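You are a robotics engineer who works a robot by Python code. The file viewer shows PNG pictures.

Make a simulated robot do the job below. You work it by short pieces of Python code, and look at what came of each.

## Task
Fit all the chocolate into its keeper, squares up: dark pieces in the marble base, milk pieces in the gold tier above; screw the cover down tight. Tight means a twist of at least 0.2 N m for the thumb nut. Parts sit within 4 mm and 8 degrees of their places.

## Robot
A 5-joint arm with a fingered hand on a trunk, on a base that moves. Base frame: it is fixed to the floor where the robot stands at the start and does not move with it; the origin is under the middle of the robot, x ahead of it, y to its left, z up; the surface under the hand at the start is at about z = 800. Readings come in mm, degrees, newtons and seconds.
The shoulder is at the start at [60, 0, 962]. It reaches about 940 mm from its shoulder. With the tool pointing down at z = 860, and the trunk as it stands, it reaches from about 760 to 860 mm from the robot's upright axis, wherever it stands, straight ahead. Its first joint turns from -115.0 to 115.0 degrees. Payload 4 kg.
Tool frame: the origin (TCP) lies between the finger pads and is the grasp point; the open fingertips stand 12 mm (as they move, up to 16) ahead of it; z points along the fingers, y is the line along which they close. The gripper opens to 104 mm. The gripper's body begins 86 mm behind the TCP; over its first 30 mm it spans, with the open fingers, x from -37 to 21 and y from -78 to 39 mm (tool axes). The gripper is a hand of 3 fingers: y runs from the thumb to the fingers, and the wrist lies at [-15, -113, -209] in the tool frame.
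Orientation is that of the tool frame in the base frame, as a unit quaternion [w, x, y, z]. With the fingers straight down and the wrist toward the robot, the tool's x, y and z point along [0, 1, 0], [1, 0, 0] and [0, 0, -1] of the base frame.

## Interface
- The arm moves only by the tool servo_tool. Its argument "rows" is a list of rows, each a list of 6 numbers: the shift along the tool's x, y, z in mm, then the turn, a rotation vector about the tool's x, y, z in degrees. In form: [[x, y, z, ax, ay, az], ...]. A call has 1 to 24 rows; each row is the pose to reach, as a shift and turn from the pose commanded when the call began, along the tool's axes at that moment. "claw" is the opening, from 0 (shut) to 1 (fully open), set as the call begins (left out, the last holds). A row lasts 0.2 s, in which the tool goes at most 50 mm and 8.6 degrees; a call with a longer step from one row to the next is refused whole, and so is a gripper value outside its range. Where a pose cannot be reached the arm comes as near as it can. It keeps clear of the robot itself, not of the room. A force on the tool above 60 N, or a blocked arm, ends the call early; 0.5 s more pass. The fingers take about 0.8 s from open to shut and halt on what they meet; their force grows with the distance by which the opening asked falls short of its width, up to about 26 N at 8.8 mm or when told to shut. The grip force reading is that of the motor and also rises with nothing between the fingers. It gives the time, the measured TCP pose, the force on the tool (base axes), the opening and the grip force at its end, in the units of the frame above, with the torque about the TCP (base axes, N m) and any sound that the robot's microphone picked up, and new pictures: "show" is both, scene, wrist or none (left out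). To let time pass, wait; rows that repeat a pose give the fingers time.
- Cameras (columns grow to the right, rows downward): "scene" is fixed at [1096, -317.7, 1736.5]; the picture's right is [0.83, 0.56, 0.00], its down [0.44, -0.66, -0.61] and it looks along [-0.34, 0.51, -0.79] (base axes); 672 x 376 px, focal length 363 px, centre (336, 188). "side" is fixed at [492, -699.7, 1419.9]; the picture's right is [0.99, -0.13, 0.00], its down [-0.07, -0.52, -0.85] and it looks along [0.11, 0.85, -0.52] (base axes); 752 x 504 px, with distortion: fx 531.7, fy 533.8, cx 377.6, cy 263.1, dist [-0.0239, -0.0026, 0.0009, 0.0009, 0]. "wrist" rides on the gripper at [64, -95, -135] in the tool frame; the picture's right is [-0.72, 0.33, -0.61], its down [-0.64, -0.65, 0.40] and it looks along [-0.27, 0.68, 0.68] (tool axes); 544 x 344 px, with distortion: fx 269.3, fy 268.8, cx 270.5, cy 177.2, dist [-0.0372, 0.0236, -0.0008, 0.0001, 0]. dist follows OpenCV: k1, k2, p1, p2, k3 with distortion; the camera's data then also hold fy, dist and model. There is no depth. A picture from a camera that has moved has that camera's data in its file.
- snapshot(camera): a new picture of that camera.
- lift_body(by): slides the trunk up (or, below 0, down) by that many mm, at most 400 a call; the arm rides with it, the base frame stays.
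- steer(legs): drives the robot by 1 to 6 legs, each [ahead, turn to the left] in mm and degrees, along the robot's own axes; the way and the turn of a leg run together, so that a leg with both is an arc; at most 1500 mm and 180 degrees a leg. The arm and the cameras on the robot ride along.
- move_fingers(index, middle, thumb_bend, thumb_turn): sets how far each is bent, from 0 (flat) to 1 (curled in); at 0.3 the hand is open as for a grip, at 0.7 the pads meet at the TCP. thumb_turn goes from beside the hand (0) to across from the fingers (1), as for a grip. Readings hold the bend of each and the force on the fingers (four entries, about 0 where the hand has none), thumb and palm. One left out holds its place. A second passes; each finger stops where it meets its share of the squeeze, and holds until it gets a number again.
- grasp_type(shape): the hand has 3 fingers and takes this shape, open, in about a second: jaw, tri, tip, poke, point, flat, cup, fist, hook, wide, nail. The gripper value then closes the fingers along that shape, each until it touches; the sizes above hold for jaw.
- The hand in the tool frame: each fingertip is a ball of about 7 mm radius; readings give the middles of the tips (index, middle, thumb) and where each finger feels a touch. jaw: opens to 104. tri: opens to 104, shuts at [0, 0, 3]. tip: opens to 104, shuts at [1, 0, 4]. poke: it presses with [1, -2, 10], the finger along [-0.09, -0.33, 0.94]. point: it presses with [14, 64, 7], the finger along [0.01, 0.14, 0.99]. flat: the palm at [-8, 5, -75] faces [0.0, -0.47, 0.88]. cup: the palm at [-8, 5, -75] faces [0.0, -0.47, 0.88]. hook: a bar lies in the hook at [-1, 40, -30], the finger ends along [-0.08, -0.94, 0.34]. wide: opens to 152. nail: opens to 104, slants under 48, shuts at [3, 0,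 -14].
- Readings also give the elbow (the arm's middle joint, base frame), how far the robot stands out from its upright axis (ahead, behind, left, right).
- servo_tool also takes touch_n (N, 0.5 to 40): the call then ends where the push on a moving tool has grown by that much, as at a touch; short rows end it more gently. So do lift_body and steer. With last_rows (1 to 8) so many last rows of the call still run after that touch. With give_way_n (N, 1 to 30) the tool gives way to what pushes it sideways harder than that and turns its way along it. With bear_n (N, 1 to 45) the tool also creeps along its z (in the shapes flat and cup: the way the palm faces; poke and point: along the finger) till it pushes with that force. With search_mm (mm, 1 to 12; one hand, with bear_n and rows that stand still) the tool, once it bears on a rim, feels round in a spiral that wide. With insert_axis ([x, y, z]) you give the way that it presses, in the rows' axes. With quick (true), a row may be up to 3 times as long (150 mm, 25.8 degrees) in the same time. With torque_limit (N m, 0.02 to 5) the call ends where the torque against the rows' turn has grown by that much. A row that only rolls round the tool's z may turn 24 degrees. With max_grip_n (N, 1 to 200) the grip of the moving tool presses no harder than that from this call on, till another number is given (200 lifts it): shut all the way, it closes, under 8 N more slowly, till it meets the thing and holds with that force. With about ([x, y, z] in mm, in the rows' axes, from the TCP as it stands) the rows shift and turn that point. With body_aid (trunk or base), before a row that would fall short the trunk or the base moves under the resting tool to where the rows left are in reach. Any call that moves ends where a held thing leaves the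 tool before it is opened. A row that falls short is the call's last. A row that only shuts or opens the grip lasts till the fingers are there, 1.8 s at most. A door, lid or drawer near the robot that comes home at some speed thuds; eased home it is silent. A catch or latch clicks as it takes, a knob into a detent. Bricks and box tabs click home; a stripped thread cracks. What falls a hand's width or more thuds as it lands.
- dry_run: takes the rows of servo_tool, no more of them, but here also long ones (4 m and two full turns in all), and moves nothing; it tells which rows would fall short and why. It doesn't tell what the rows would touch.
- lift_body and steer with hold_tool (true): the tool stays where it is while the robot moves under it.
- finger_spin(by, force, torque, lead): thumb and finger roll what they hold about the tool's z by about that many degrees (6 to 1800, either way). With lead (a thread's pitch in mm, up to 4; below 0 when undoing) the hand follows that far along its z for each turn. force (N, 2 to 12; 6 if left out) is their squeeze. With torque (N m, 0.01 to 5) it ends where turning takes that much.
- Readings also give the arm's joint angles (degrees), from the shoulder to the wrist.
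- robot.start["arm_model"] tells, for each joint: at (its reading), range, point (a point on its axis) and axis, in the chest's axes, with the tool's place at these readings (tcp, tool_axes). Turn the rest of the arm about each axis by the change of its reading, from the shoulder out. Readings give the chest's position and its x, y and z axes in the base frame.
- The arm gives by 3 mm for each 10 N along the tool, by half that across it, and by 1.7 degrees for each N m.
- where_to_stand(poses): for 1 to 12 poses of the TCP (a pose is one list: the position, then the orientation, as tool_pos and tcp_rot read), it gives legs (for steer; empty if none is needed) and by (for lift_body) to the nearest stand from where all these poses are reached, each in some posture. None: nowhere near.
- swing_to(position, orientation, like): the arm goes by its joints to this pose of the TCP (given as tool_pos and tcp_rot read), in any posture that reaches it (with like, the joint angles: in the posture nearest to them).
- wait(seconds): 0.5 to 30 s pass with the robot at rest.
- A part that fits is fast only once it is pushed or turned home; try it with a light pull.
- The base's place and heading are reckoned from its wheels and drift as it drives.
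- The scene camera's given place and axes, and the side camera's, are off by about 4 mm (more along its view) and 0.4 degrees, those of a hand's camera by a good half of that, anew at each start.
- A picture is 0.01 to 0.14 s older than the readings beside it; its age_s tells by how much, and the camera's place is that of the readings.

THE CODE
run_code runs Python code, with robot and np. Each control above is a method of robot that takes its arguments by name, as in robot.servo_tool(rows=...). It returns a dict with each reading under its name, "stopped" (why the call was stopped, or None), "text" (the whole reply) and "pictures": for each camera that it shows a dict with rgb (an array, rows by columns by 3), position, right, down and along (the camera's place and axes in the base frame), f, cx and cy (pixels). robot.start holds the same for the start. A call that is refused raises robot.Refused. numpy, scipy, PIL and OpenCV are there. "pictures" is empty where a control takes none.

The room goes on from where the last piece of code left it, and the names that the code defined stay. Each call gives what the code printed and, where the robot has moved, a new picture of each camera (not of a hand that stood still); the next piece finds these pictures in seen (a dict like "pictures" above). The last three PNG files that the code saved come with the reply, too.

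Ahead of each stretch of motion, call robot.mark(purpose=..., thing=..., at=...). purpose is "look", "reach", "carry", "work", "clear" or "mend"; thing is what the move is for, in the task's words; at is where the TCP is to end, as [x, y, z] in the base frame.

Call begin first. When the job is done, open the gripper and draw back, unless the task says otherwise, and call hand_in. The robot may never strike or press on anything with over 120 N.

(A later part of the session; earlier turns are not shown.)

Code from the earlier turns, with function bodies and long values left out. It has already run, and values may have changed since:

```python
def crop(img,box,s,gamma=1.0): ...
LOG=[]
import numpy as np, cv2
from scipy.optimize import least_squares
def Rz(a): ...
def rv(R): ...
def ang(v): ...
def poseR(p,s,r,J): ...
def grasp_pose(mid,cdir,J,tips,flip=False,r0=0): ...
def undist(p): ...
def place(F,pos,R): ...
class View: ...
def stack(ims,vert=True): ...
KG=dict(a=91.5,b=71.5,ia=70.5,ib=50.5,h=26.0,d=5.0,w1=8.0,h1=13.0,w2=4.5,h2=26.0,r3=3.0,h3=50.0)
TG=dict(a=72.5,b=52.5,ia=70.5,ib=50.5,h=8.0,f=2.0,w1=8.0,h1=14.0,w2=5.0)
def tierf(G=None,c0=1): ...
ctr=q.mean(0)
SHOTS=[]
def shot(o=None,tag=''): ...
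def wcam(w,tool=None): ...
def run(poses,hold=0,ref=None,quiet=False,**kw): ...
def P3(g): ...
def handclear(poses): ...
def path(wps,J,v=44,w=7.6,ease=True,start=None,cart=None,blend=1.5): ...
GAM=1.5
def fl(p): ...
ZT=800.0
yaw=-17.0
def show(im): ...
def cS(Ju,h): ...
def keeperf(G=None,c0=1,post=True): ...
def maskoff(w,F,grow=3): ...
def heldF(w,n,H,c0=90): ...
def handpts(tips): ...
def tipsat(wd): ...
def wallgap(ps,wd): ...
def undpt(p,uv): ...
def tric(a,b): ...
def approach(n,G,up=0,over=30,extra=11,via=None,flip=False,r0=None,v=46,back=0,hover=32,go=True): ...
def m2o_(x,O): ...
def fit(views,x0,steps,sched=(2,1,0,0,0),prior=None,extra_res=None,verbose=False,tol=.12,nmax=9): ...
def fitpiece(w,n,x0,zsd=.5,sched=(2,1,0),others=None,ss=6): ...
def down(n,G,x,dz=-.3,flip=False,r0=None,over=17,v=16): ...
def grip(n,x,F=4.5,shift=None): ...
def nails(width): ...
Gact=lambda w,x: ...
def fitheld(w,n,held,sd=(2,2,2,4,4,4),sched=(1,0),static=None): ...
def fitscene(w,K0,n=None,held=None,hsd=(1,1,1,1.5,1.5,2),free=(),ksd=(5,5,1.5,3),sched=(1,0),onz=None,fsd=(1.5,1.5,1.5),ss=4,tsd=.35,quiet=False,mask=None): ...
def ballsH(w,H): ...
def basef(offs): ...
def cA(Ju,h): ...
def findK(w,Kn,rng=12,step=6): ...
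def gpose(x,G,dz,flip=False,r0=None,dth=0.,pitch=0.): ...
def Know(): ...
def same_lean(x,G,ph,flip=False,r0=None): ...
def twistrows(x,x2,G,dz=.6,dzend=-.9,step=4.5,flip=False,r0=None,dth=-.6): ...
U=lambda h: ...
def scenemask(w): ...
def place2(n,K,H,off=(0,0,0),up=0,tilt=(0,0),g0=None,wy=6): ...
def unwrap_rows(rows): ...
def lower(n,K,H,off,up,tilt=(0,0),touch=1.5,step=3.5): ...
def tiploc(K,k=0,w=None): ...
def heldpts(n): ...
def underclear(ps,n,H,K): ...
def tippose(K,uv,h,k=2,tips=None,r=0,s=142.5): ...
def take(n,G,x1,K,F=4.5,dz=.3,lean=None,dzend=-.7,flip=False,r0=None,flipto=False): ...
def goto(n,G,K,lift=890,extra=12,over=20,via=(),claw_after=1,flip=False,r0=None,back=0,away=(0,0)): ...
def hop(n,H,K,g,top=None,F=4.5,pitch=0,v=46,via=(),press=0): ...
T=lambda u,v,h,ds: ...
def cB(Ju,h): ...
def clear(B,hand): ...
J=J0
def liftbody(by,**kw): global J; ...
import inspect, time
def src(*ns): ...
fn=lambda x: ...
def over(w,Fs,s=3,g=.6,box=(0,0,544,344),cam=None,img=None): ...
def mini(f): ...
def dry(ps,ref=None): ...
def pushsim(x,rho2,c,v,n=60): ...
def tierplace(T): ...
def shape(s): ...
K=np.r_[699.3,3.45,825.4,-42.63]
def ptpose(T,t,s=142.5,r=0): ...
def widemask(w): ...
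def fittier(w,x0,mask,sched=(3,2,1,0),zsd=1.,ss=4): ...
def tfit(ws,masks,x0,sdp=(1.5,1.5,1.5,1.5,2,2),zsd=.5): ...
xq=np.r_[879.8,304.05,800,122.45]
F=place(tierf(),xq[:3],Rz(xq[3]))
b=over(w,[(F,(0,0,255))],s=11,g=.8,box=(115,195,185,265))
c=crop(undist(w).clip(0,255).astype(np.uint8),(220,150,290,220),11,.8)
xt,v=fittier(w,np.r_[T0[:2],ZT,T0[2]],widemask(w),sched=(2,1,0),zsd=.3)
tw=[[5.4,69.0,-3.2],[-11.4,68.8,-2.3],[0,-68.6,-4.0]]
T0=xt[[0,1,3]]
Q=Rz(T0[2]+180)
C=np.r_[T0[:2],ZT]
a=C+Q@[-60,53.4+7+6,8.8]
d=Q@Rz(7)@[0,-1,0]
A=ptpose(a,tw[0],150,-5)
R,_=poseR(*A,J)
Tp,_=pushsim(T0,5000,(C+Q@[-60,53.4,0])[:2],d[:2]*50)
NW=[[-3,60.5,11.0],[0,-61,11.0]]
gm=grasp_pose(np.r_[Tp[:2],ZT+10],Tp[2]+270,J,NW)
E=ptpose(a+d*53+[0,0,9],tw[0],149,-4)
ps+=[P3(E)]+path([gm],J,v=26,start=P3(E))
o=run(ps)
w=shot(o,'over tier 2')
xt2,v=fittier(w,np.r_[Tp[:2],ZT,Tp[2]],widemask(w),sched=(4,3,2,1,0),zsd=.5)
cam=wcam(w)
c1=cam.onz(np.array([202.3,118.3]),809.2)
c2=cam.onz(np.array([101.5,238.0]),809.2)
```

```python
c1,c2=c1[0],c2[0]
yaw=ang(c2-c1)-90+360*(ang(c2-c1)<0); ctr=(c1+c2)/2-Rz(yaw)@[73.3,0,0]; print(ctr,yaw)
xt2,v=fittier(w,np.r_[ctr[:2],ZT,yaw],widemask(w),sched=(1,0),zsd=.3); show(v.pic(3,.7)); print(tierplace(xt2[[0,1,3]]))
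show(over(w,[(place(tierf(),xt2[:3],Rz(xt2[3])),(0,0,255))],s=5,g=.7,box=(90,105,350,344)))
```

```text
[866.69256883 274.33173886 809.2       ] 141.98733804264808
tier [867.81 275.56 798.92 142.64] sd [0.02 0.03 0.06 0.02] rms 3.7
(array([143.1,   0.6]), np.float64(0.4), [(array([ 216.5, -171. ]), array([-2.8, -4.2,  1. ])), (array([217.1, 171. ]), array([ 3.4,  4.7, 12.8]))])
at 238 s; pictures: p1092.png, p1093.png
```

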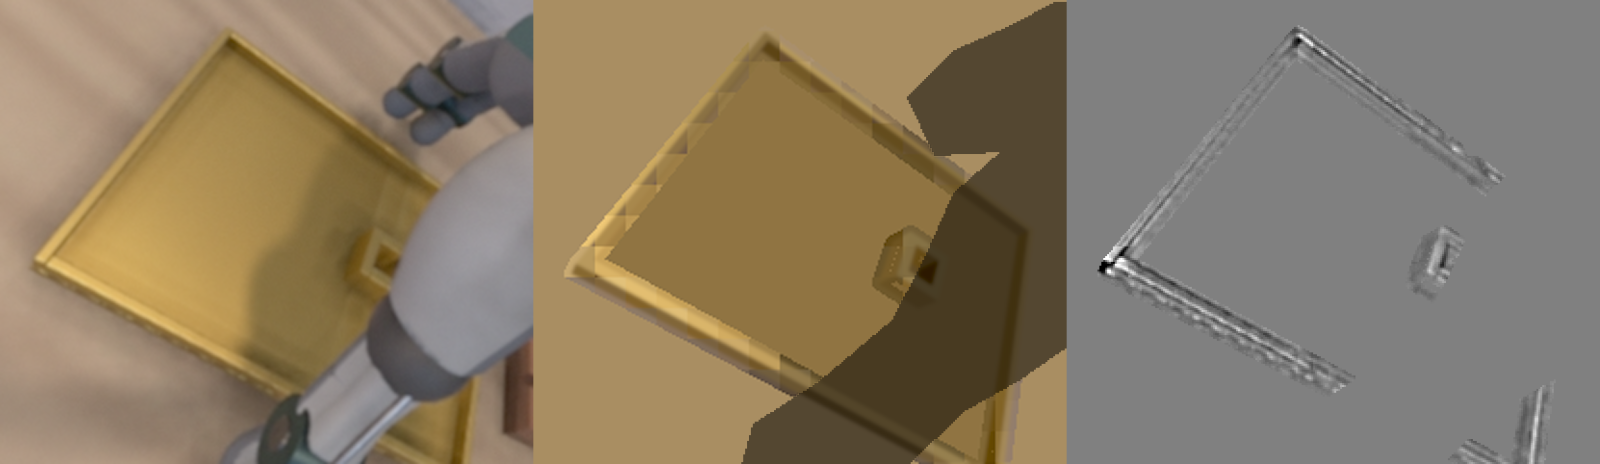

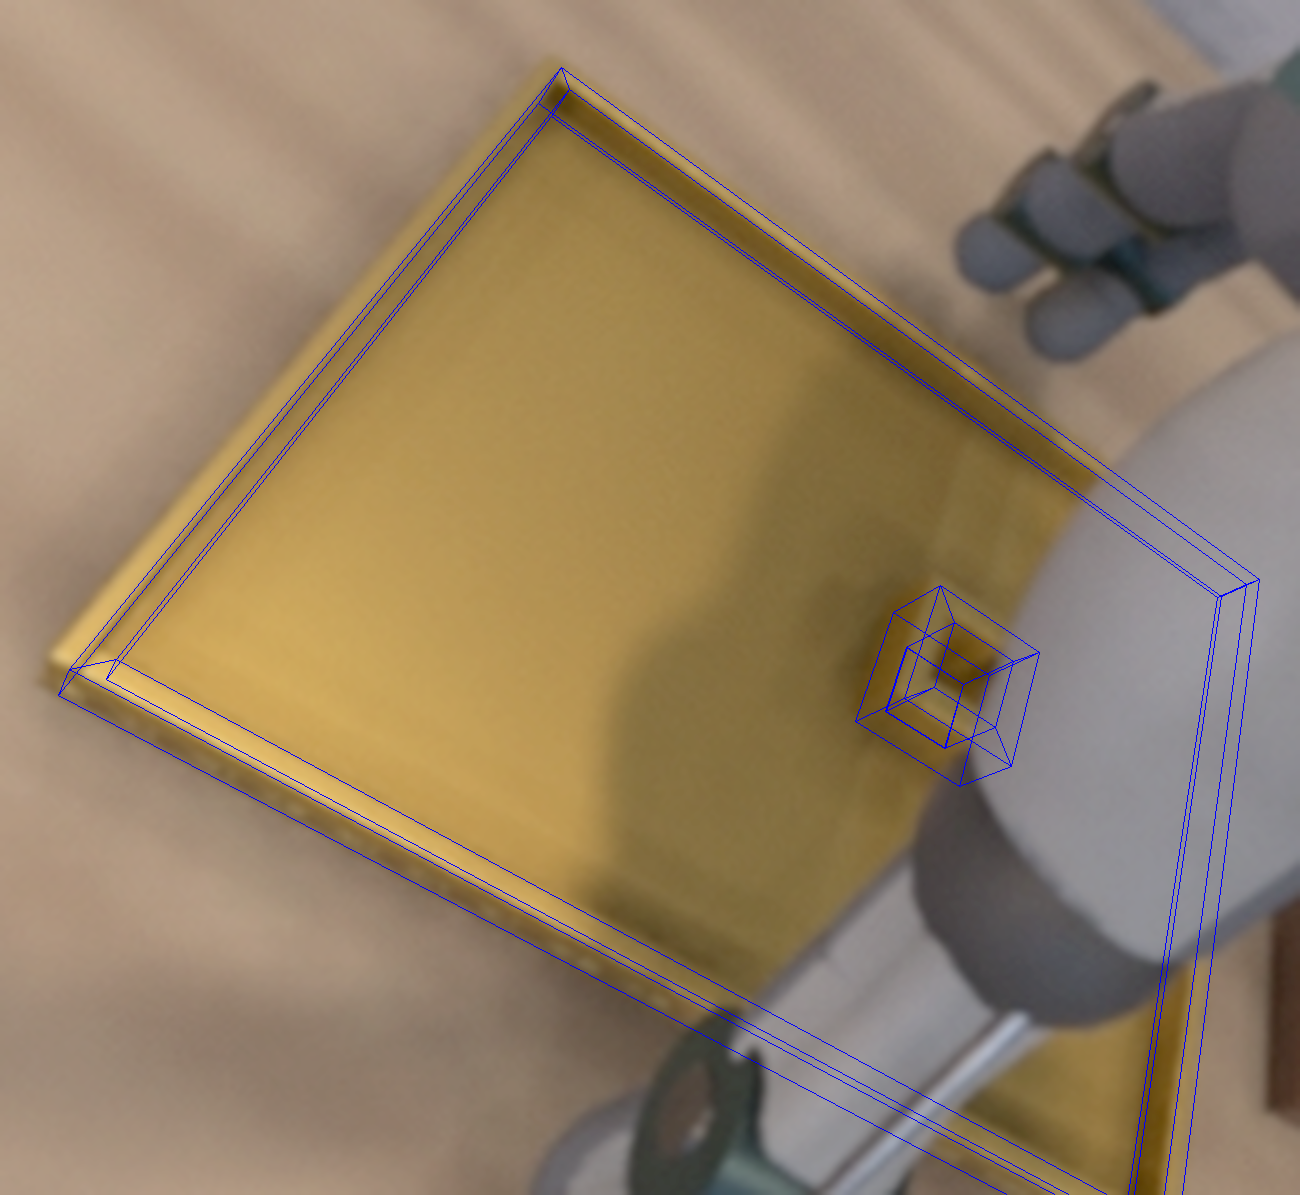

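```python
def chroma(w):
    u=undist(w).astype(np.float32); return (u[...,1]-u[...,2])/(u.sum(2)+20)
ch=chroma(w); show(crop(np.dstack([np.clip((ch+.03)*800,0,255)]*3).astype(np.uint8),(60,90,380,344),4))
print(mini(View.__init__)[:1500]); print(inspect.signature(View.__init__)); print(mini(undist)); print(mini(wcam))
```

```text
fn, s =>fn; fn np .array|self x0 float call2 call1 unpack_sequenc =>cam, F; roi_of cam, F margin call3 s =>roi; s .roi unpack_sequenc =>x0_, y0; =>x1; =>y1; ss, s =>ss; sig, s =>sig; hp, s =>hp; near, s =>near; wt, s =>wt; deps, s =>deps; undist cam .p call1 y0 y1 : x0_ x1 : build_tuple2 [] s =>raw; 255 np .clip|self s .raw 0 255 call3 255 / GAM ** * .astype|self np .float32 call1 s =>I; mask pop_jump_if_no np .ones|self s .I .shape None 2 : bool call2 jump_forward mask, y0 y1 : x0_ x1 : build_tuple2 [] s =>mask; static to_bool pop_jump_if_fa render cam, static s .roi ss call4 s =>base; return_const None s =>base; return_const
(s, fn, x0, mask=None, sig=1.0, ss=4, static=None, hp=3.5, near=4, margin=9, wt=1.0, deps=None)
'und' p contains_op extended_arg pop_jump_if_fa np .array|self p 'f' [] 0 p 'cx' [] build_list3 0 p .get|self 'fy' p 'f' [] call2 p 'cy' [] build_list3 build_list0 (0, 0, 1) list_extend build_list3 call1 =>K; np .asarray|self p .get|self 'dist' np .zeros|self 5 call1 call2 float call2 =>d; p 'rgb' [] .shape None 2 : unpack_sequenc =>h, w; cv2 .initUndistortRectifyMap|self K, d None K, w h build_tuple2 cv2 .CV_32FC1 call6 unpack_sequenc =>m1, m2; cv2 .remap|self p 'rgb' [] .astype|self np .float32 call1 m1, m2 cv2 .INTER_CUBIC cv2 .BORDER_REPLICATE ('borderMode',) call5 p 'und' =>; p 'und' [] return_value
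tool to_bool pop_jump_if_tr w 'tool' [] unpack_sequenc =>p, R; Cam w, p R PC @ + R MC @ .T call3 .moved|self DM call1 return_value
at 238 s; pictures: p1094.png
```

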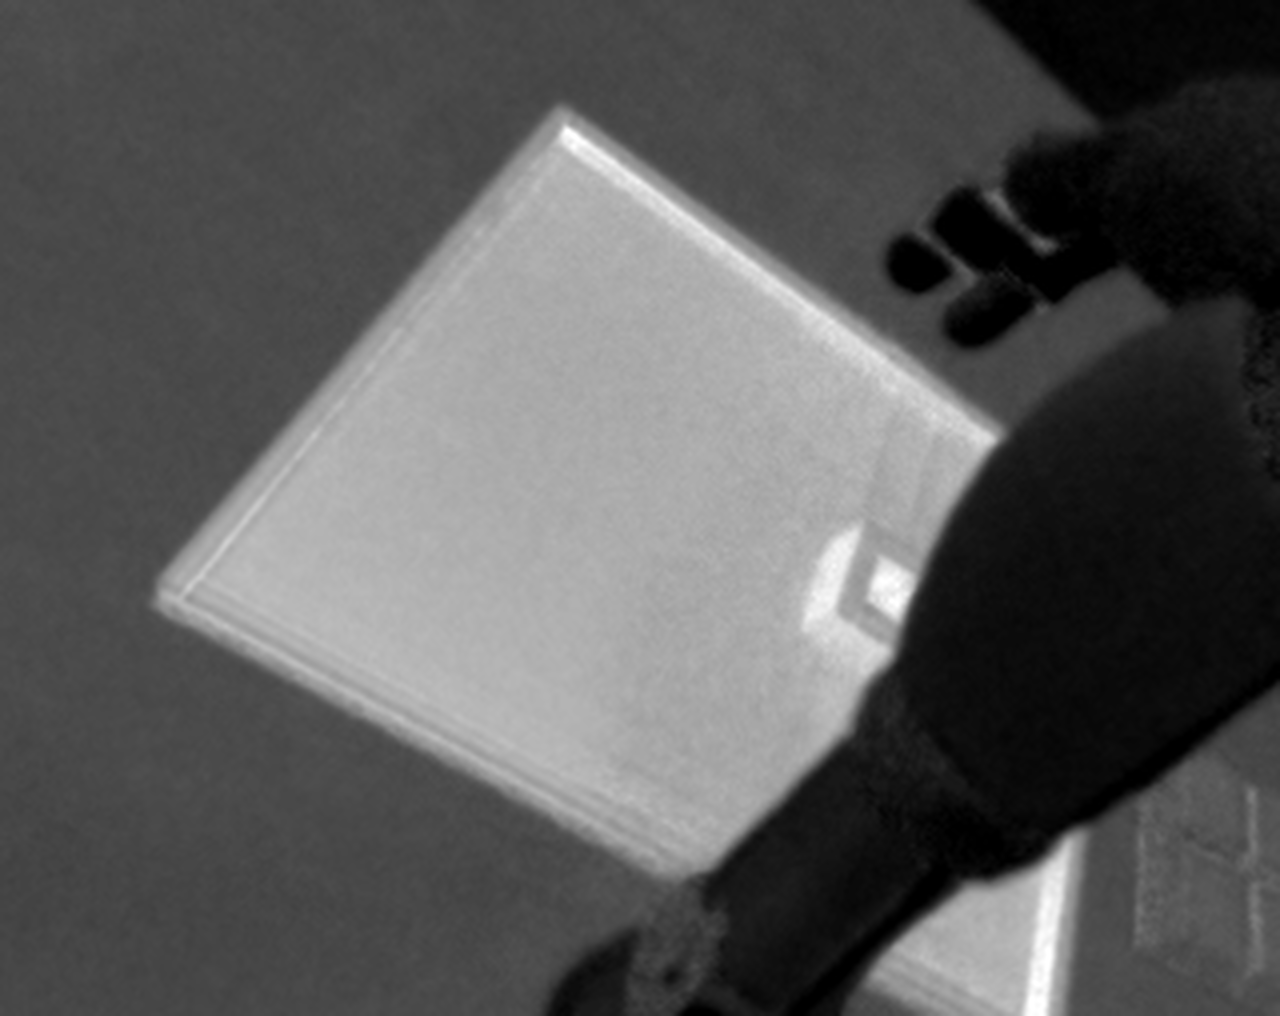

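```python
print(GAM)
def cshot(w,k=700):
    c=np.clip((chroma(w)+.03)*k,0,255); u=255*(c/255)**(1/GAM); return dict(w,und=np.dstack([u,u,u]).astype(np.float32))
def tfit2(ws,masks,xs,sdp=(1.5,1.5,1.5,1.5,2,2,1,2,1),zsd=.4,keys=('a','b','ia','ib','h','f','w1','h1','w2')):
    n=len(ws); X0=np.r_[np.ravel(xs),[TG[k] for k in keys]]; vs=[]
    for i,(w_,m) in enumerate(zip(ws,masks)):
        cam=wcam(w_)
        fn=lambda x,cam=cam,i=i:(cam,place(tierf(dict(TG,**dict(zip(keys,x[4*n:])))),x[4*i:4*i+3],Rz(x[4*i+3])))
        vs.append(View(fn,X0,m,sig=.9,ss=5,near=4,margin=10,hp=8))
    x,sd=fit(vs,X0,[.3,.3,.4,.2]*n+[.3]*len(keys),sched=(1.5,1,0),prior=(X0,[10,10,zsd,5]*n+list(sdp)),nmax=12)
    print(x[:4*n].reshape(n,4).round(2),dict(zip(keys,x[4*n:].round(2).tolist())),sd[4*n:].round(2),[round(float(v.rms),1) for v in vs]); return x,vs
X,vs=tfit2([cshot(SHOTS[103]),cshot(w)],[widemask(w)]*2,[np.r_[880,304.1,800,122.35],np.r_[ctr[:2],800,yaw]],zsd=.03)
show(stack([v.pic(3,.7) for v in vs]))
```

```text
1.5
[[881.3  304.15 799.83 122.57]
 [867.9  277.52 800.2  142.68]] {'a': 74.94, 'b': 55.11, 'ia': 71.74, 'ib': 51.11, 'h': 6.2, 'f': 0.35, 'w1': 9.55, 'h1': 11.79, 'w2': 4.6} [0.05 0.05 0.05 0.05 0.11 0.12 0.05 0.12 0.06] [3.5, 4.1]
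at 238 s; pictures: p1095.png
```

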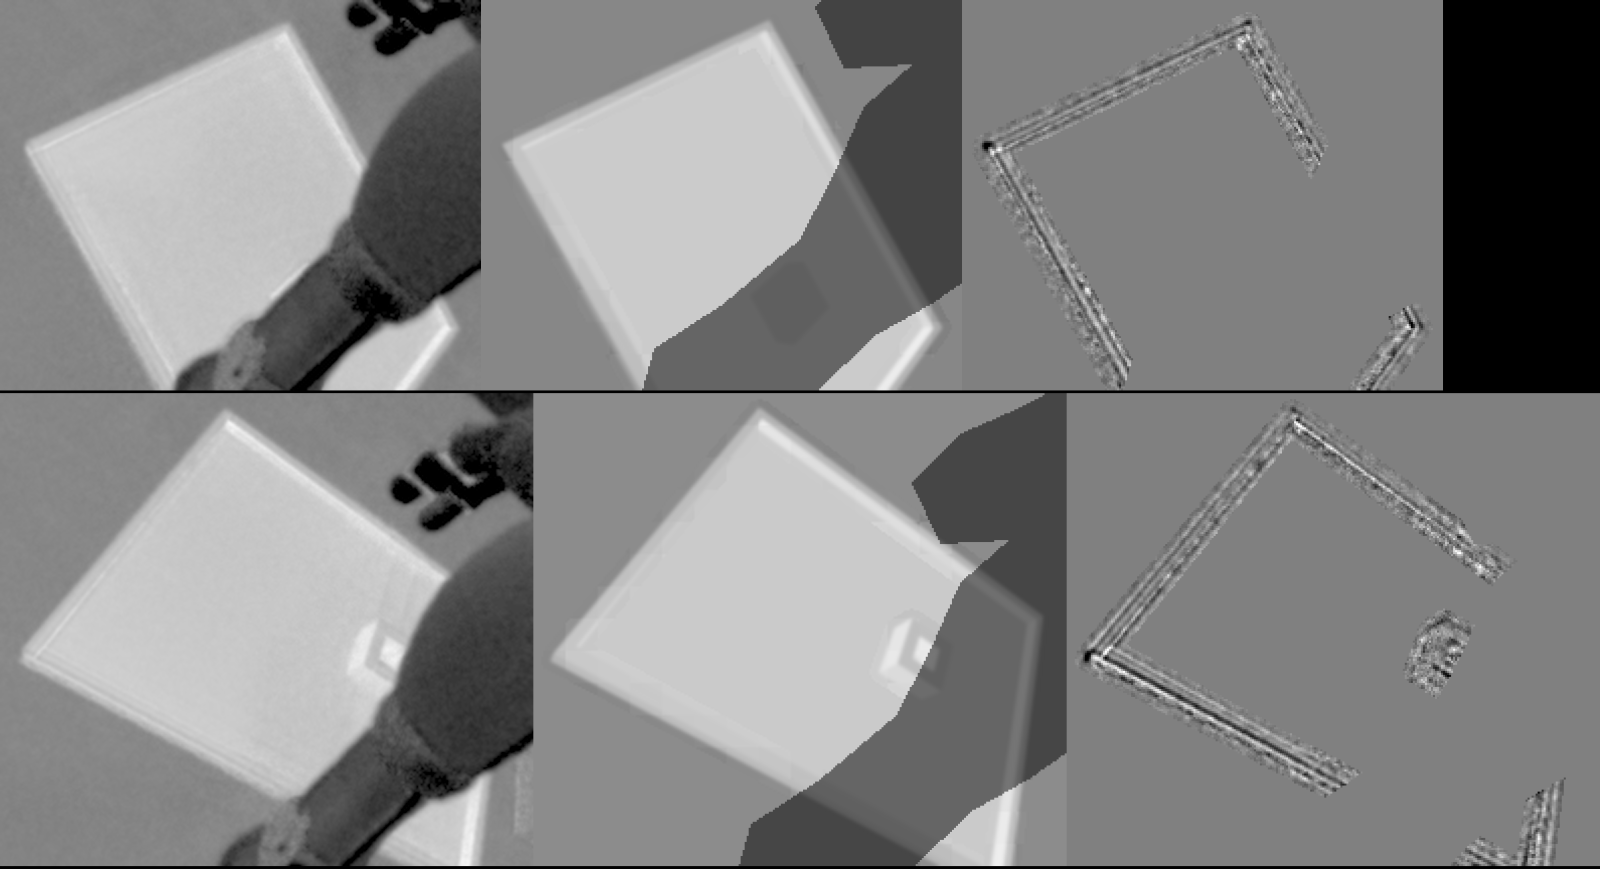

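```python
TG.update(a=73.7,b=54.0,ia=70.6,ib=50.5,h=8.4,f=2.4,w1=9.4,h1=13.9,w2=4.7)
def fittier(w,x0,mask,sched=(2,1,0),zsd=.5,ss=4):
    cam=wcam(cshot(w)); F=tierf(); fn=lambda x:(cam,place(F,x[:3],Rz(x[3])))
    v=View(fn,x0,mask,sig=.9,ss=ss,near=4,margin=14,hp=8); x,sd=fit([v],x0,[.4,.4,.5,.3],sched=sched,prior=(x0,[20,20,zsd,10]))
    print('tier',x.round(2),'sd',sd.round(2),'rms %.1f'%v.rms); return x,v
xt2,v=fittier(w,np.r_[ctr[:2],ZT,yaw],widemask(w))
T=xt2.copy(); T[2]=ZT
def tiergrip(T,back=1.5):
    # fingers just behind the far wall, the thumb does the closing
    N=[[-3,67.5,5.6],[0,-53.5,10.6]]; Q=Rz(T[3]+180)
    return grasp_pose(T[:3]+Q@[1.0,0,0],T[3]+270,J,N)
g1=tiergrip(T); print(g1)
def tierover(Ht,K,up,r0=-165,off=(0,0,0),wy=1.5):
    """tool pose with the held tier's hole on the post, its underside up over the dark pieces"""
    C=K[:3]+Rz(K[3])@[-20+off[0],off[1],-KG['d']+12+up]
    def f(q):
        R,_=poseR(q[:3],q[3],q[4],J); e=rv(R@Ht[1]@Rz(K[3]+off[2]).T); return np.r_[(q[:3]+R@(Ht[0]+Ht[1]@[-20,0,0])-C)*10,e[:2],e[2]*wy]
    q=least_squares(f,np.r_[K[:2],845,217,r0],bounds=([-9e3]*3+[100,-171.3],[9e3]*3+[260,171]))
    return (q.x[:3],q.x[3],q.x[4]),(Rz(-K[3])@(q.fun[3:]/[1,1,wy])).round(1)
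for tw_ in (0,-3,-4,-5,-6,-7):
    T2=T+[0,0,0,tw_]; g2=tiergrip(T2); R,_=poseR(*g2,J); Ht=(R.T@(T2[:3]-g2[0]),R.T@Rz(T2[3])); print(tw_,np.round(g2[1:],1),round(np.degrees(np.arcsin(R[2,0])),1),tierover(Ht,K,0))
```

```text
tier [865.22 275.86 801.34 142.76] sd [0.02 0.03 0.04 0.03] rms 5.1
(array([860.92168225, 270.72045098, 808.38650589]), np.float64(145.3410569920284), np.float64(0.33582727901658804))
0 [145.3   0.3] 0.2 ((array([703.52743281,   8.82745756, 840.70562724]), np.float64(214.2976236911283), np.float64(-171.29999999999998)), array([ 0.8, -4.7,  0.7]))
-3 [145.2   3.8] 2.1 ((array([703.59201178,   8.84712257, 840.04150651]), np.float64(214.615857444414), np.float64(-171.29999999999998)), array([ 0.5, -2.8,  0.7]))
-4 [145.2   4.9] 2.8 ((array([703.60926812,   8.85595759, 839.81831822]), np.float64(214.72264648060784), np.float64(-171.29999999998108)), array([ 0.4, -2.1,  0.7]))
-5 [145.1   6. ] 3.4 ((array([703.58562055,   8.82628974, 839.63834001]), np.float64(214.82806256075227), np.float64(-171.08223035188308)), array([ 0.3, -1.6,  0.6]))
-6 [145.    7.2] 4.1 ((array([703.55284671,   8.78974668, 839.46609651]), np.float64(214.93430924624923), np.float64(-170.82135965799105)), array([ 0.2, -1.1,  0.4]))
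-7 [144.9   8.3] 4.8 ((array([703.51829015,   8.75379894, 839.29312617]), np.float64(215.0418872343139), np.float64(-170.55832029766896)), array([ 0.1, -0.6,  0.2]))
at 238 s; pictures: none, as the robot has not moved
```

```python
X,vs=tfit2([cshot(SHOTS[103]),cshot(w)],[widemask(w)]*2,[np.r_[880.3,304.1,800,122.5],np.r_[867,276.3,800,142.6]],zsd=1.5,sdp=(1.5,1.5,.002,.002,.002,1,1,2,1))
show(stack([v.pic(3,.7) for v in vs]))
G2=dict(TG,**dict(zip(('a','b','ia','ib','h','f','w1','h1','w2'),X[8:])))
show(over(w,[(place(tierf(G2),X[4:7],Rz(X[7])),(0,0,255))],s=5,g=.7,box=(90,105,350,344)))
```

```text
[[880.28 304.27 799.6  122.21]
 [866.31 276.95 800.64 142.66]] {'a': 73.8, 'b': 53.72, 'ia': 70.6, 'ib': 50.5, 'h': 8.4, 'f': 2.39, 'w1': 9.65, 'h1': 13.43, 'w2': 4.65} [0.03 0.03 0.   0.   0.   0.06 0.05 0.09 0.07] [3.9, 4.3]
at 238 s; pictures: p1096.png, p1097.png
```

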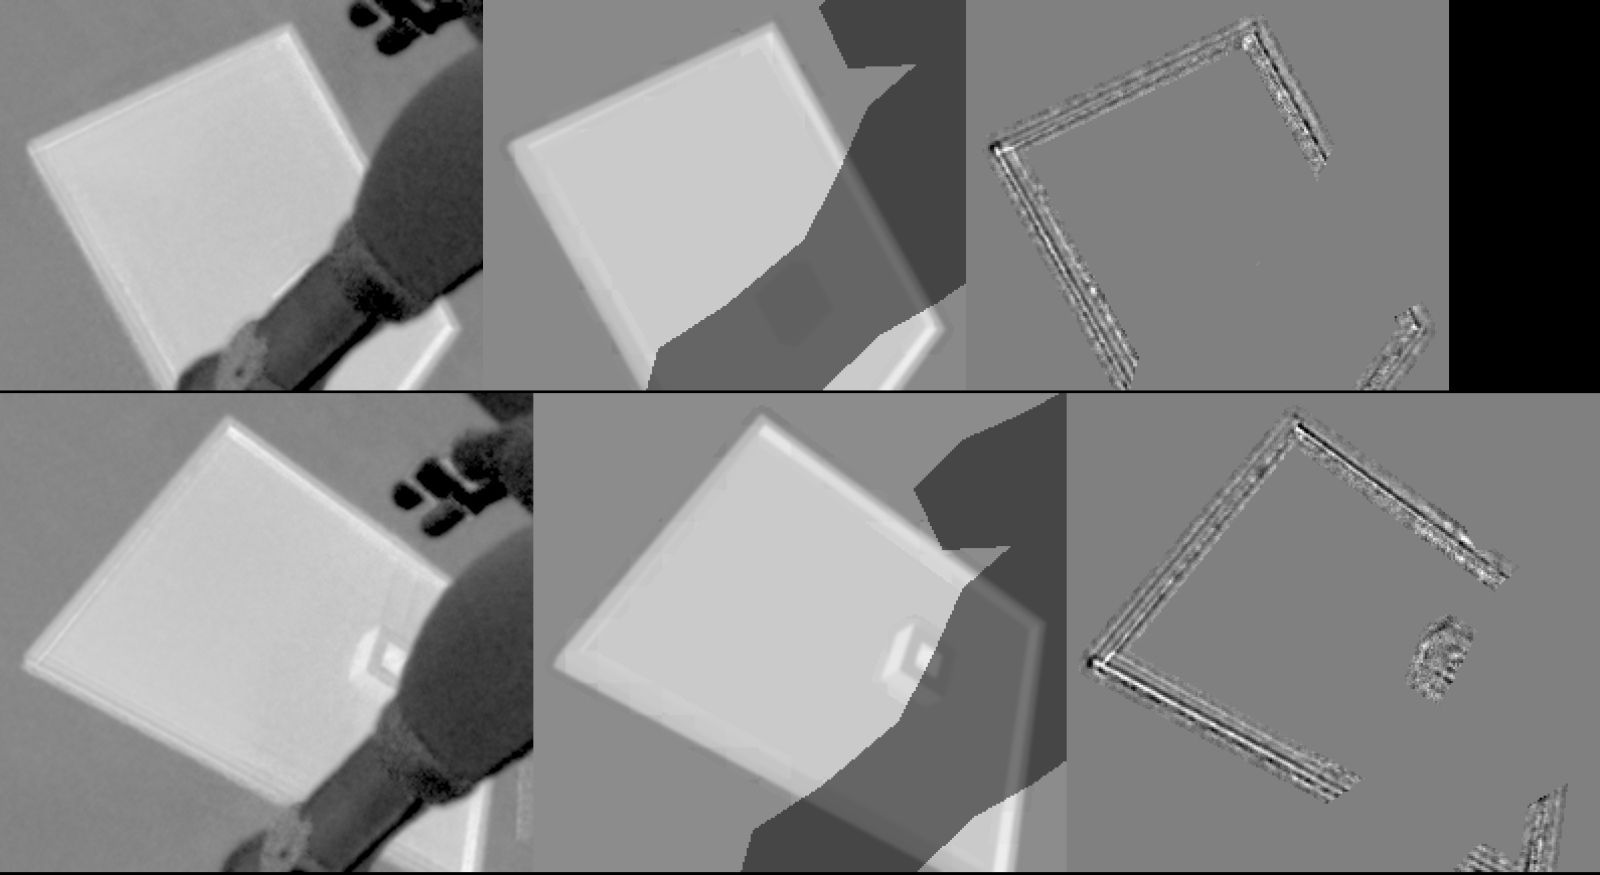

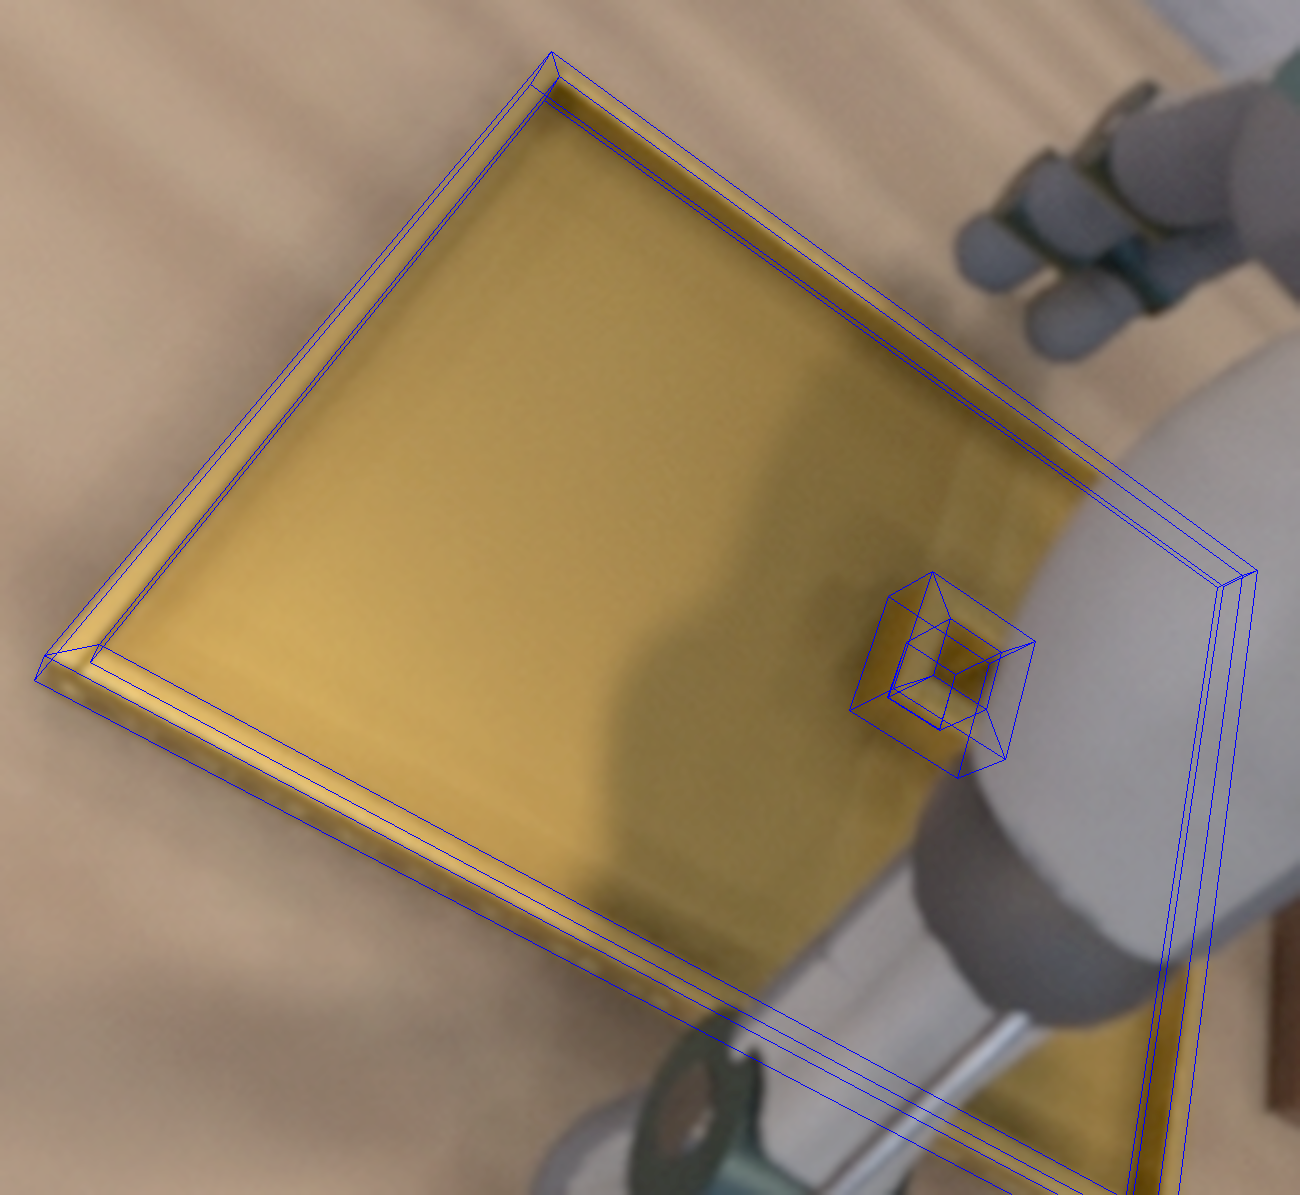

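```python
TG.update(a=73.8,b=53.7,w1=9.5,h1=13.6)
T=np.r_[866.3,276.9,ZT,142.66]; g1=tiergrip(T); yb=Rz(T[3]+180)@[0,1,0]
U=lambda dy,dz:P3((g1[0]+yb*dy+[0,0,dz],g1[1],g1[2]))
ps=[U(3.5,11.5),U(3,6),U(2.2,2),U(.5,.4),U(0,0)]
print([np.round([(p_+R_@t)[2]-ZT for t in tw],1).tolist() for p_,R_ in ps])
robot.mark(purpose='reach',thing='gold tier',at=fl(g1[0]))
o=run(ps); print(o['finger forces'])
o=run([U(0,-.3)],claw=0.0,max_grip_n=6); print(o['finger forces'],o['fingertips'])
w=shot(o,'grip tier')
```

```text
[[20.3, 19.3, 26.7], [14.8, 13.8, 21.2], [10.8, 9.8, 17.2], [9.2, 8.2, 15.6], [8.8, 7.8, 15.2]]
t=239.3 at [862.5 271.7 808.4] rd-cmd [array([ 0.9, -0.7, -0.6]), array([1.6, 0.3, 0.8])] [ 0.1  -0.07 -0.04] F [0.1, 0.4, 0.9] w 124.6 grip 0.0
[0.0, 0.1, 0.0, 0.0, 0.0, 0.1]
t=239.9 at [862.5 271.9 808.7] rd-cmd [array([2. , 0.6, 1.5]), array([1.1, 0.1, 2.3])] [ 0.2  -0.13 -0.03] F [0.7, 0.8, 3.7] w 115.3 grip 0.0
['touch: [-, [-9.4, 70.5, 7.9], -]']
[0.0, 4.2, 0.0, 0.1, 0.0, 0.0] [[5.9, 63.5, 0.8], [-10.5, 67.2, 1.4], [0.7, -63.1, -0.3]]
at 240 s; pictures: scene, wrist, side
```

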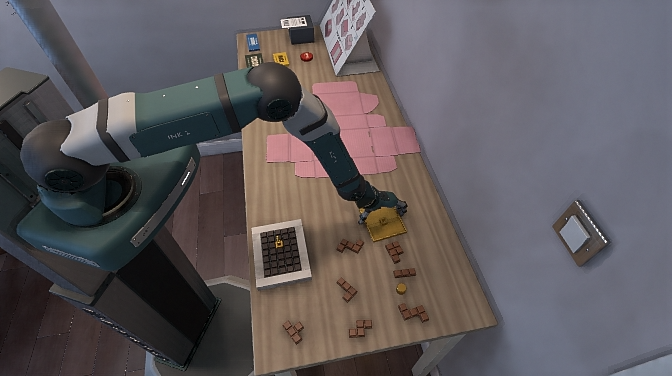

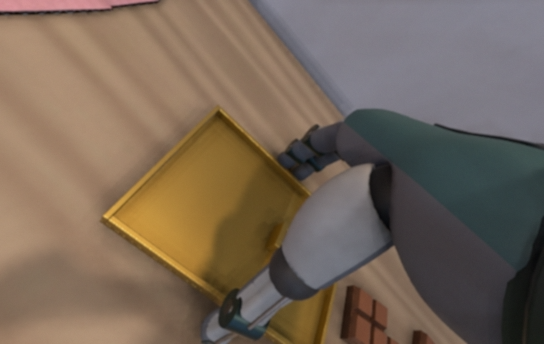

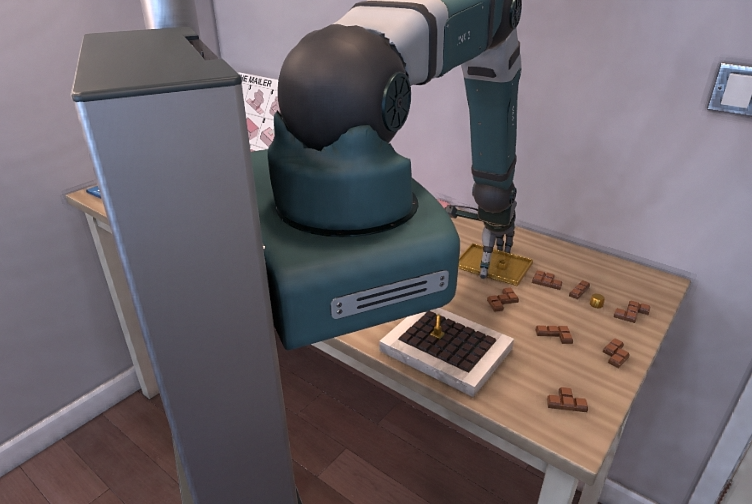

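```python
o=robot.snapshot(camera='wrist'); print(o['text'][:900])
xt3,v=fittier(w,T,widemask(w),sched=(2,1,0)); 
def tipsT(w,x,tips=None): 
    p,R=w['tool']; return [(Rz(-x[3]-180)@(p+R@np.array(t)-x[:3])).round(1).tolist() for t in (tips or w['tips'])]
print(tipsT(w,xt3), w['tips'], w['width'])
```

```text
taken
tier [864.87 274.54 798.61 142.85] sd [0.02 0.03 0.04 0.03] rms 4.9
[[-7.5, 59.7, 6.9], [8.8, 63.7, 6.1], [0.3, -66.6, 12.7]] [[  5.9  63.5   0.8]
 [-10.5  67.2   1.4]
 [  0.7 -63.1  -0.3]] 115.3
at 240 s; pictures: none, as the robot has not moved
```

```python
seenb={}
for o in LOG:
    if 'bend' in o and 'fingertips' in o: seenb[round(o['fingertips'][2][1]/3)]=(o['shape'],o['bend'],o['fingertips'][0][1:],o['fingertips'][2][1:])
for k in sorted(seenb): print(seenb[k])
print(LOG[-1]['text'][:1200])
show(stack([crop(seen['side']['rgb'],(450,200,550,295),9,.7),crop(undist(w).clip(0,255).astype(np.uint8),(190,250,310,344),7,.7)],vert=False))
```

```text
('wide', [0.16, 0.2, 0.0, 1.0], [80.2, -11.8], [-82.2, -13.2])
('wide', [0.25, 0.25, 0.0, 1.0], [68.4, -2.6], [-68.4, -4.0])
('wide', [0.28, 0.26, 0.11, 0.98], [63.5, 0.8], [-63.1, -0.3])
('tip', [0.3, 0.93, 0.3, 0.97], [57.5, 2.8], [-59.5, 2.1])
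('tip', [0.43, 0.93, 0.41, 1.0], [41.7, 4.0], [-43.7, 2.7])
('tip', [0.43, 0.93, 0.41, 1.0], [41.7, 4.0], [-42.6, 2.8])
('tip', [0.46, 0.93, 0.44, 1.0], [39.5, 2.8], [-40.4, 3.6])
('tip', [0.5, 0.99, 0.47, 1.0], [33.3, 3.7], [-37.4, 3.5])
('tip', [0.5, 0.93, 0.51, 1.0], [33.6, 3.9], [-34.3, 3.1])
('tip', [0.52, 0.94, 0.53, 1.0], [29.3, 3.5], [-30.2, 3.4])
('tip', [0.57, 0.99, 0.56, 1.0], [23.2, 4.7], [-26.2, 2.3])
('tip', [0.58, 0.93, 0.57, 1.0], [23.1, 3.9], [-24.7, 2.7])
('tip', [0.59, 0.93, 0.6, 1.0], [20.3, 3.7], [-21.9, 2.6])
('tip', [0.65, 0.99, 0.61, 1.0], [14.2, 3.3], [-17.6, 2.3])
('tip', [0.63, 0.99, 0.64, 1.0], [15.1, 4.4], [-14.6, 3.0])
('tip', [0.67, 0.93, 0.69, 1.0], [9.1, 4.8], [-10.5, 3.9])
('tip', [0.67, 0.93, 0.69, 1.0], [9.1, 4.8], [-10.4, 3.3])
('tip', [0.7, 0.99, 0.7, 1.0], [3.1, 4.7], [-6.7, 2.6])
time_s: 239.9
tool_pos: [864.0, 272.4, 809.6]
tcp_rot: [-0.006, 0.309, 0.951, -0.013]
force: [0.7, 0.8, 3.7]
torque: [0.22, -0.2, 0.03]
width: 115.3
finger_force: 0.0
shape: wide
bend: [0.28, 0.26, 0.11, 0.98]
finger forces: [0.0, 4.2, 0.0, 0.1, 0.0, 0.0]
fingertips: [[5.9, 63.5, 0.8], [-10.5, 67.2, 1.4], [0.7, -63.1, -0.3]]
touch: [-, [-9.4, 70.5, 7.9], -]
joint angles: [-36.0, 77.4, 0.0, 83.1, 0.0, -15.8, 0.3]
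elbow: [723.2, 52.5, 1344.0]
joints allow a turn about the tool's z of: [0.0, 0.0]
trunk travel left (down, up): [-820.0, 170.0]
robot x, y, heading: [470.3, -239.6, 18.6]
stands out: [614.0, 286.0, 419.0, 326.0]
chest position: [468.6, -243.6, 1306.9]
chest axes: [[0.949, 0.3153, 0.0001], [-0.3153, 0.949, -0.0001], [-0.0002, 0.0001, 1.0]]
at 240 s; pictures: p1098.png
```

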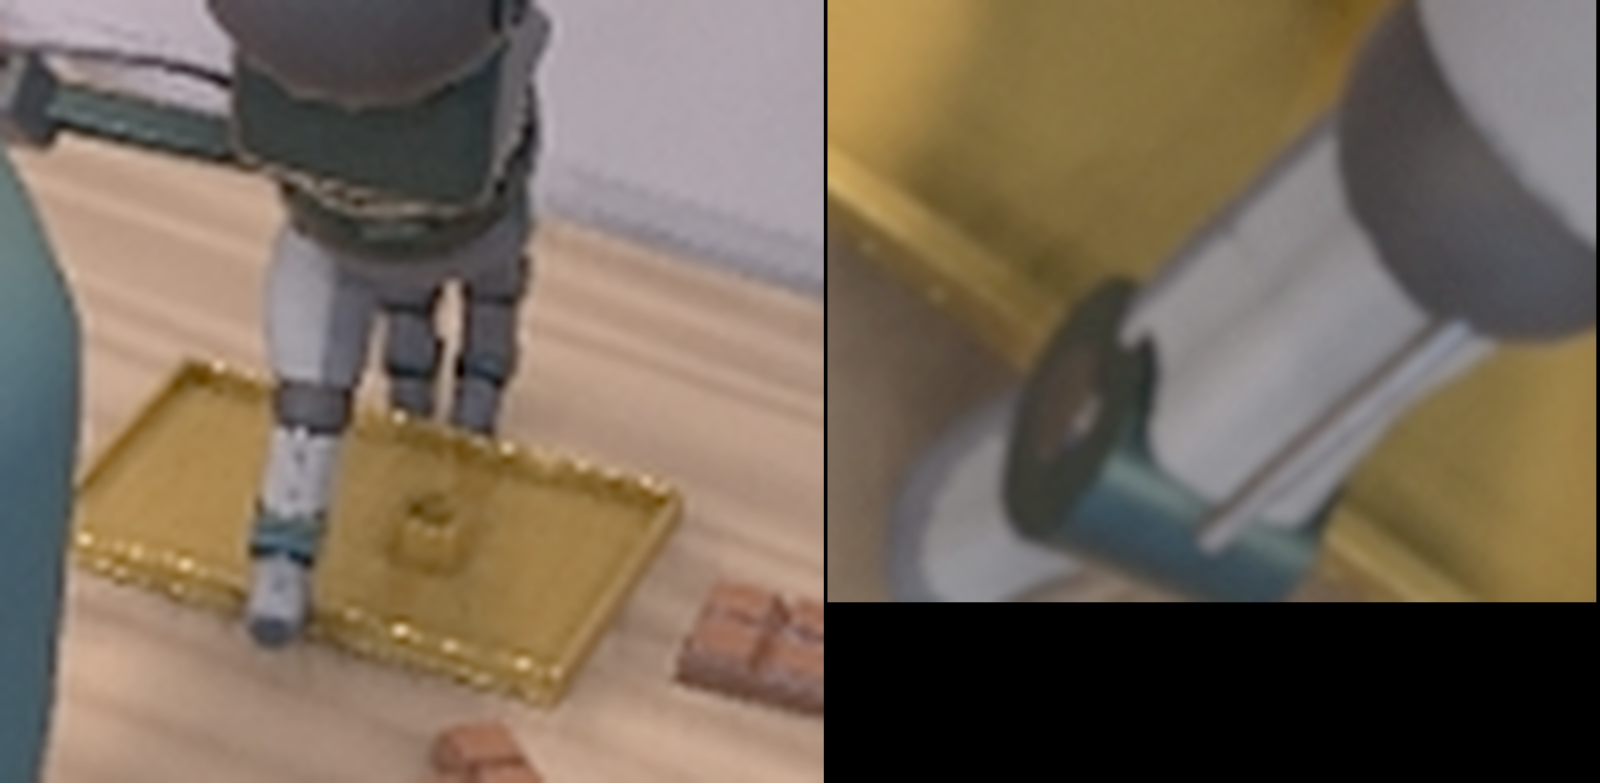

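```python
T=np.r_[865.6,274.7,799.4,142.8]
def tiergrip(T):
    N=[[-3,60.5,10.9],[0,-61.5,8.3]]; Q=Rz(T[3]+180)
    return grasp_pose(T[:3]+Q@[1.0,0,0],T[3]+270,J,N)
g1=tiergrip(T); print(g1)
o=run([P3((g1[0]+[0,0,.8],g1[1],g1[2])),P3((g1[0]+[0,0,.3],g1[1],g1[2])),P3(g1),P3(g1)],claw=0.0,max_grip_n=5); print(o['finger forces'],o['fingertips'])
w=shot(o,'grip tier'); xt3,v=fittier(w,T,widemask(w),sched=(2,1,0)); print(tipsT(w,xt3))
```

```text
(array([865.36952036, 275.19933544, 809.01179379]), np.float64(141.75582376170584), np.float64(0.20533416339225496))
t=241.4 at [865.2 275.  809.3] rd-cmd [array([-0.7, -0.6,  0.9]), array([-0.5, -0.8,  1.6])] [-0.08  0.04  0.  ] F [-0.3, -0.8, 4.8] w 104.1 grip 5.2
['touch: [[6.0, 55.9, 0.9], [-9.7, 58.4, 6.5], [0.5, -51.7, 0.6]]']
[1.0, 3.8, 0.1, 0.0, 6.1, 0.0] [[6.2, 61.2, 0.4], [-11.1, 60.5, 3.0], [0.3, -57.7, 1.6]]
tier [865.69 275.17 799.47 142.89] sd [0.02 0.03 0.04 0.03] rms 5.9
[[-7.9, 60.6, 10.7], [9.4, 60.4, 8.0], [0.7, -58.1, 7.1]]
at 241 s; pictures: scene, wrist, side
```

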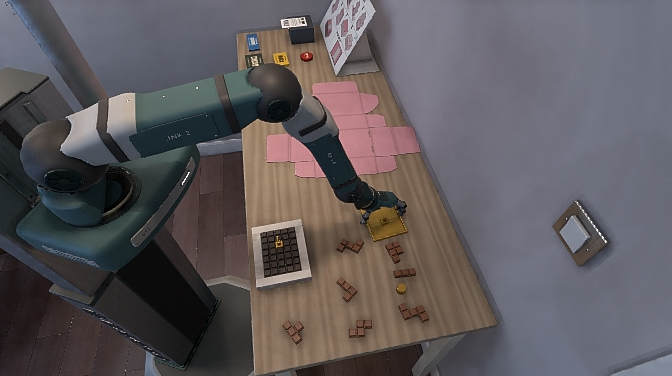

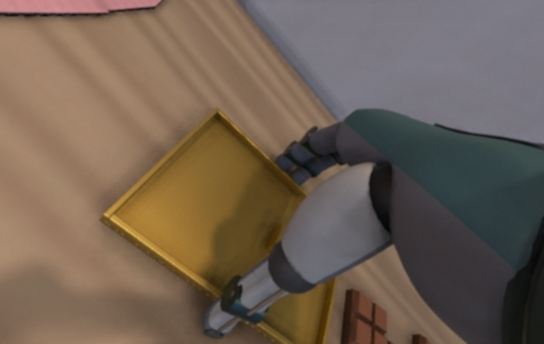

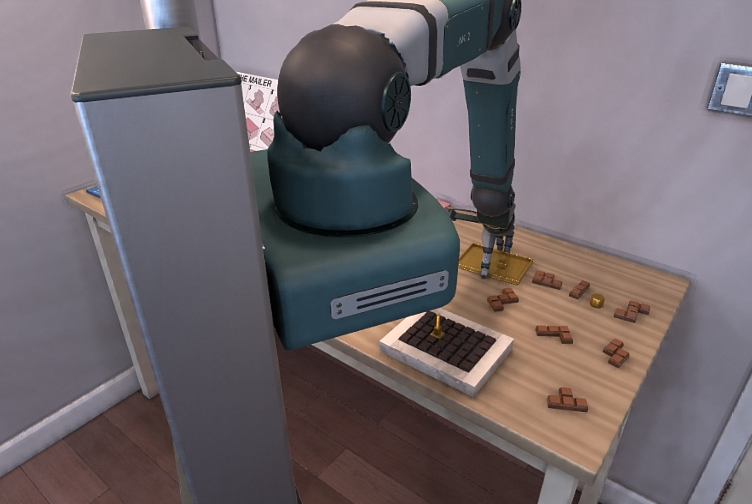

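```python
def tipover(w,box=(265,130,335,195),s=14,tips=None):
    im=crop(undist(w).clip(0,255).astype(np.uint8),box,s,.55).copy(); cam=wcam(w); p,R=w['tool']
    for t in (tips or w['tips']):
        X=p+R@np.array(t); q=cam.uv(X[None])[0]; rad=6.6*269/np.linalg.norm(X-cam.pos)
        cv2.circle(im,tuple(np.round((q[:2]-box[:2]+.5)*s).astype(int).tolist()),int(rad*s),(0,255,0),1)
    return im
show(np.hstack([tipover(w,s=11),tipover(SHOTS[104],s=11)]))
print(SHOTS[104]['tag'],SHOTS[104]['tips'],[r_ for r_ in LOG[-1]['text'].split('\n') if 'torque' in r_ or 'bend' in r_])
show(stack([crop(seen['side']['rgb'],(470,220,530,285),14,.7),crop(seen['scene']['rgb'],(355,185,420,245),14,.7)],vert=False))
```

```text
over tier 2 [[  5.5  68.4  -2.6]
 [-11.5  68.9  -2.3]
 [  0.1 -68.4  -4. ]] ['torque: [-0.1, 0.04, 0.01]', 'bend: [0.3, 0.29, 0.32, 0.97]']
at 241 s; pictures: p1099.png, p1100.png
```

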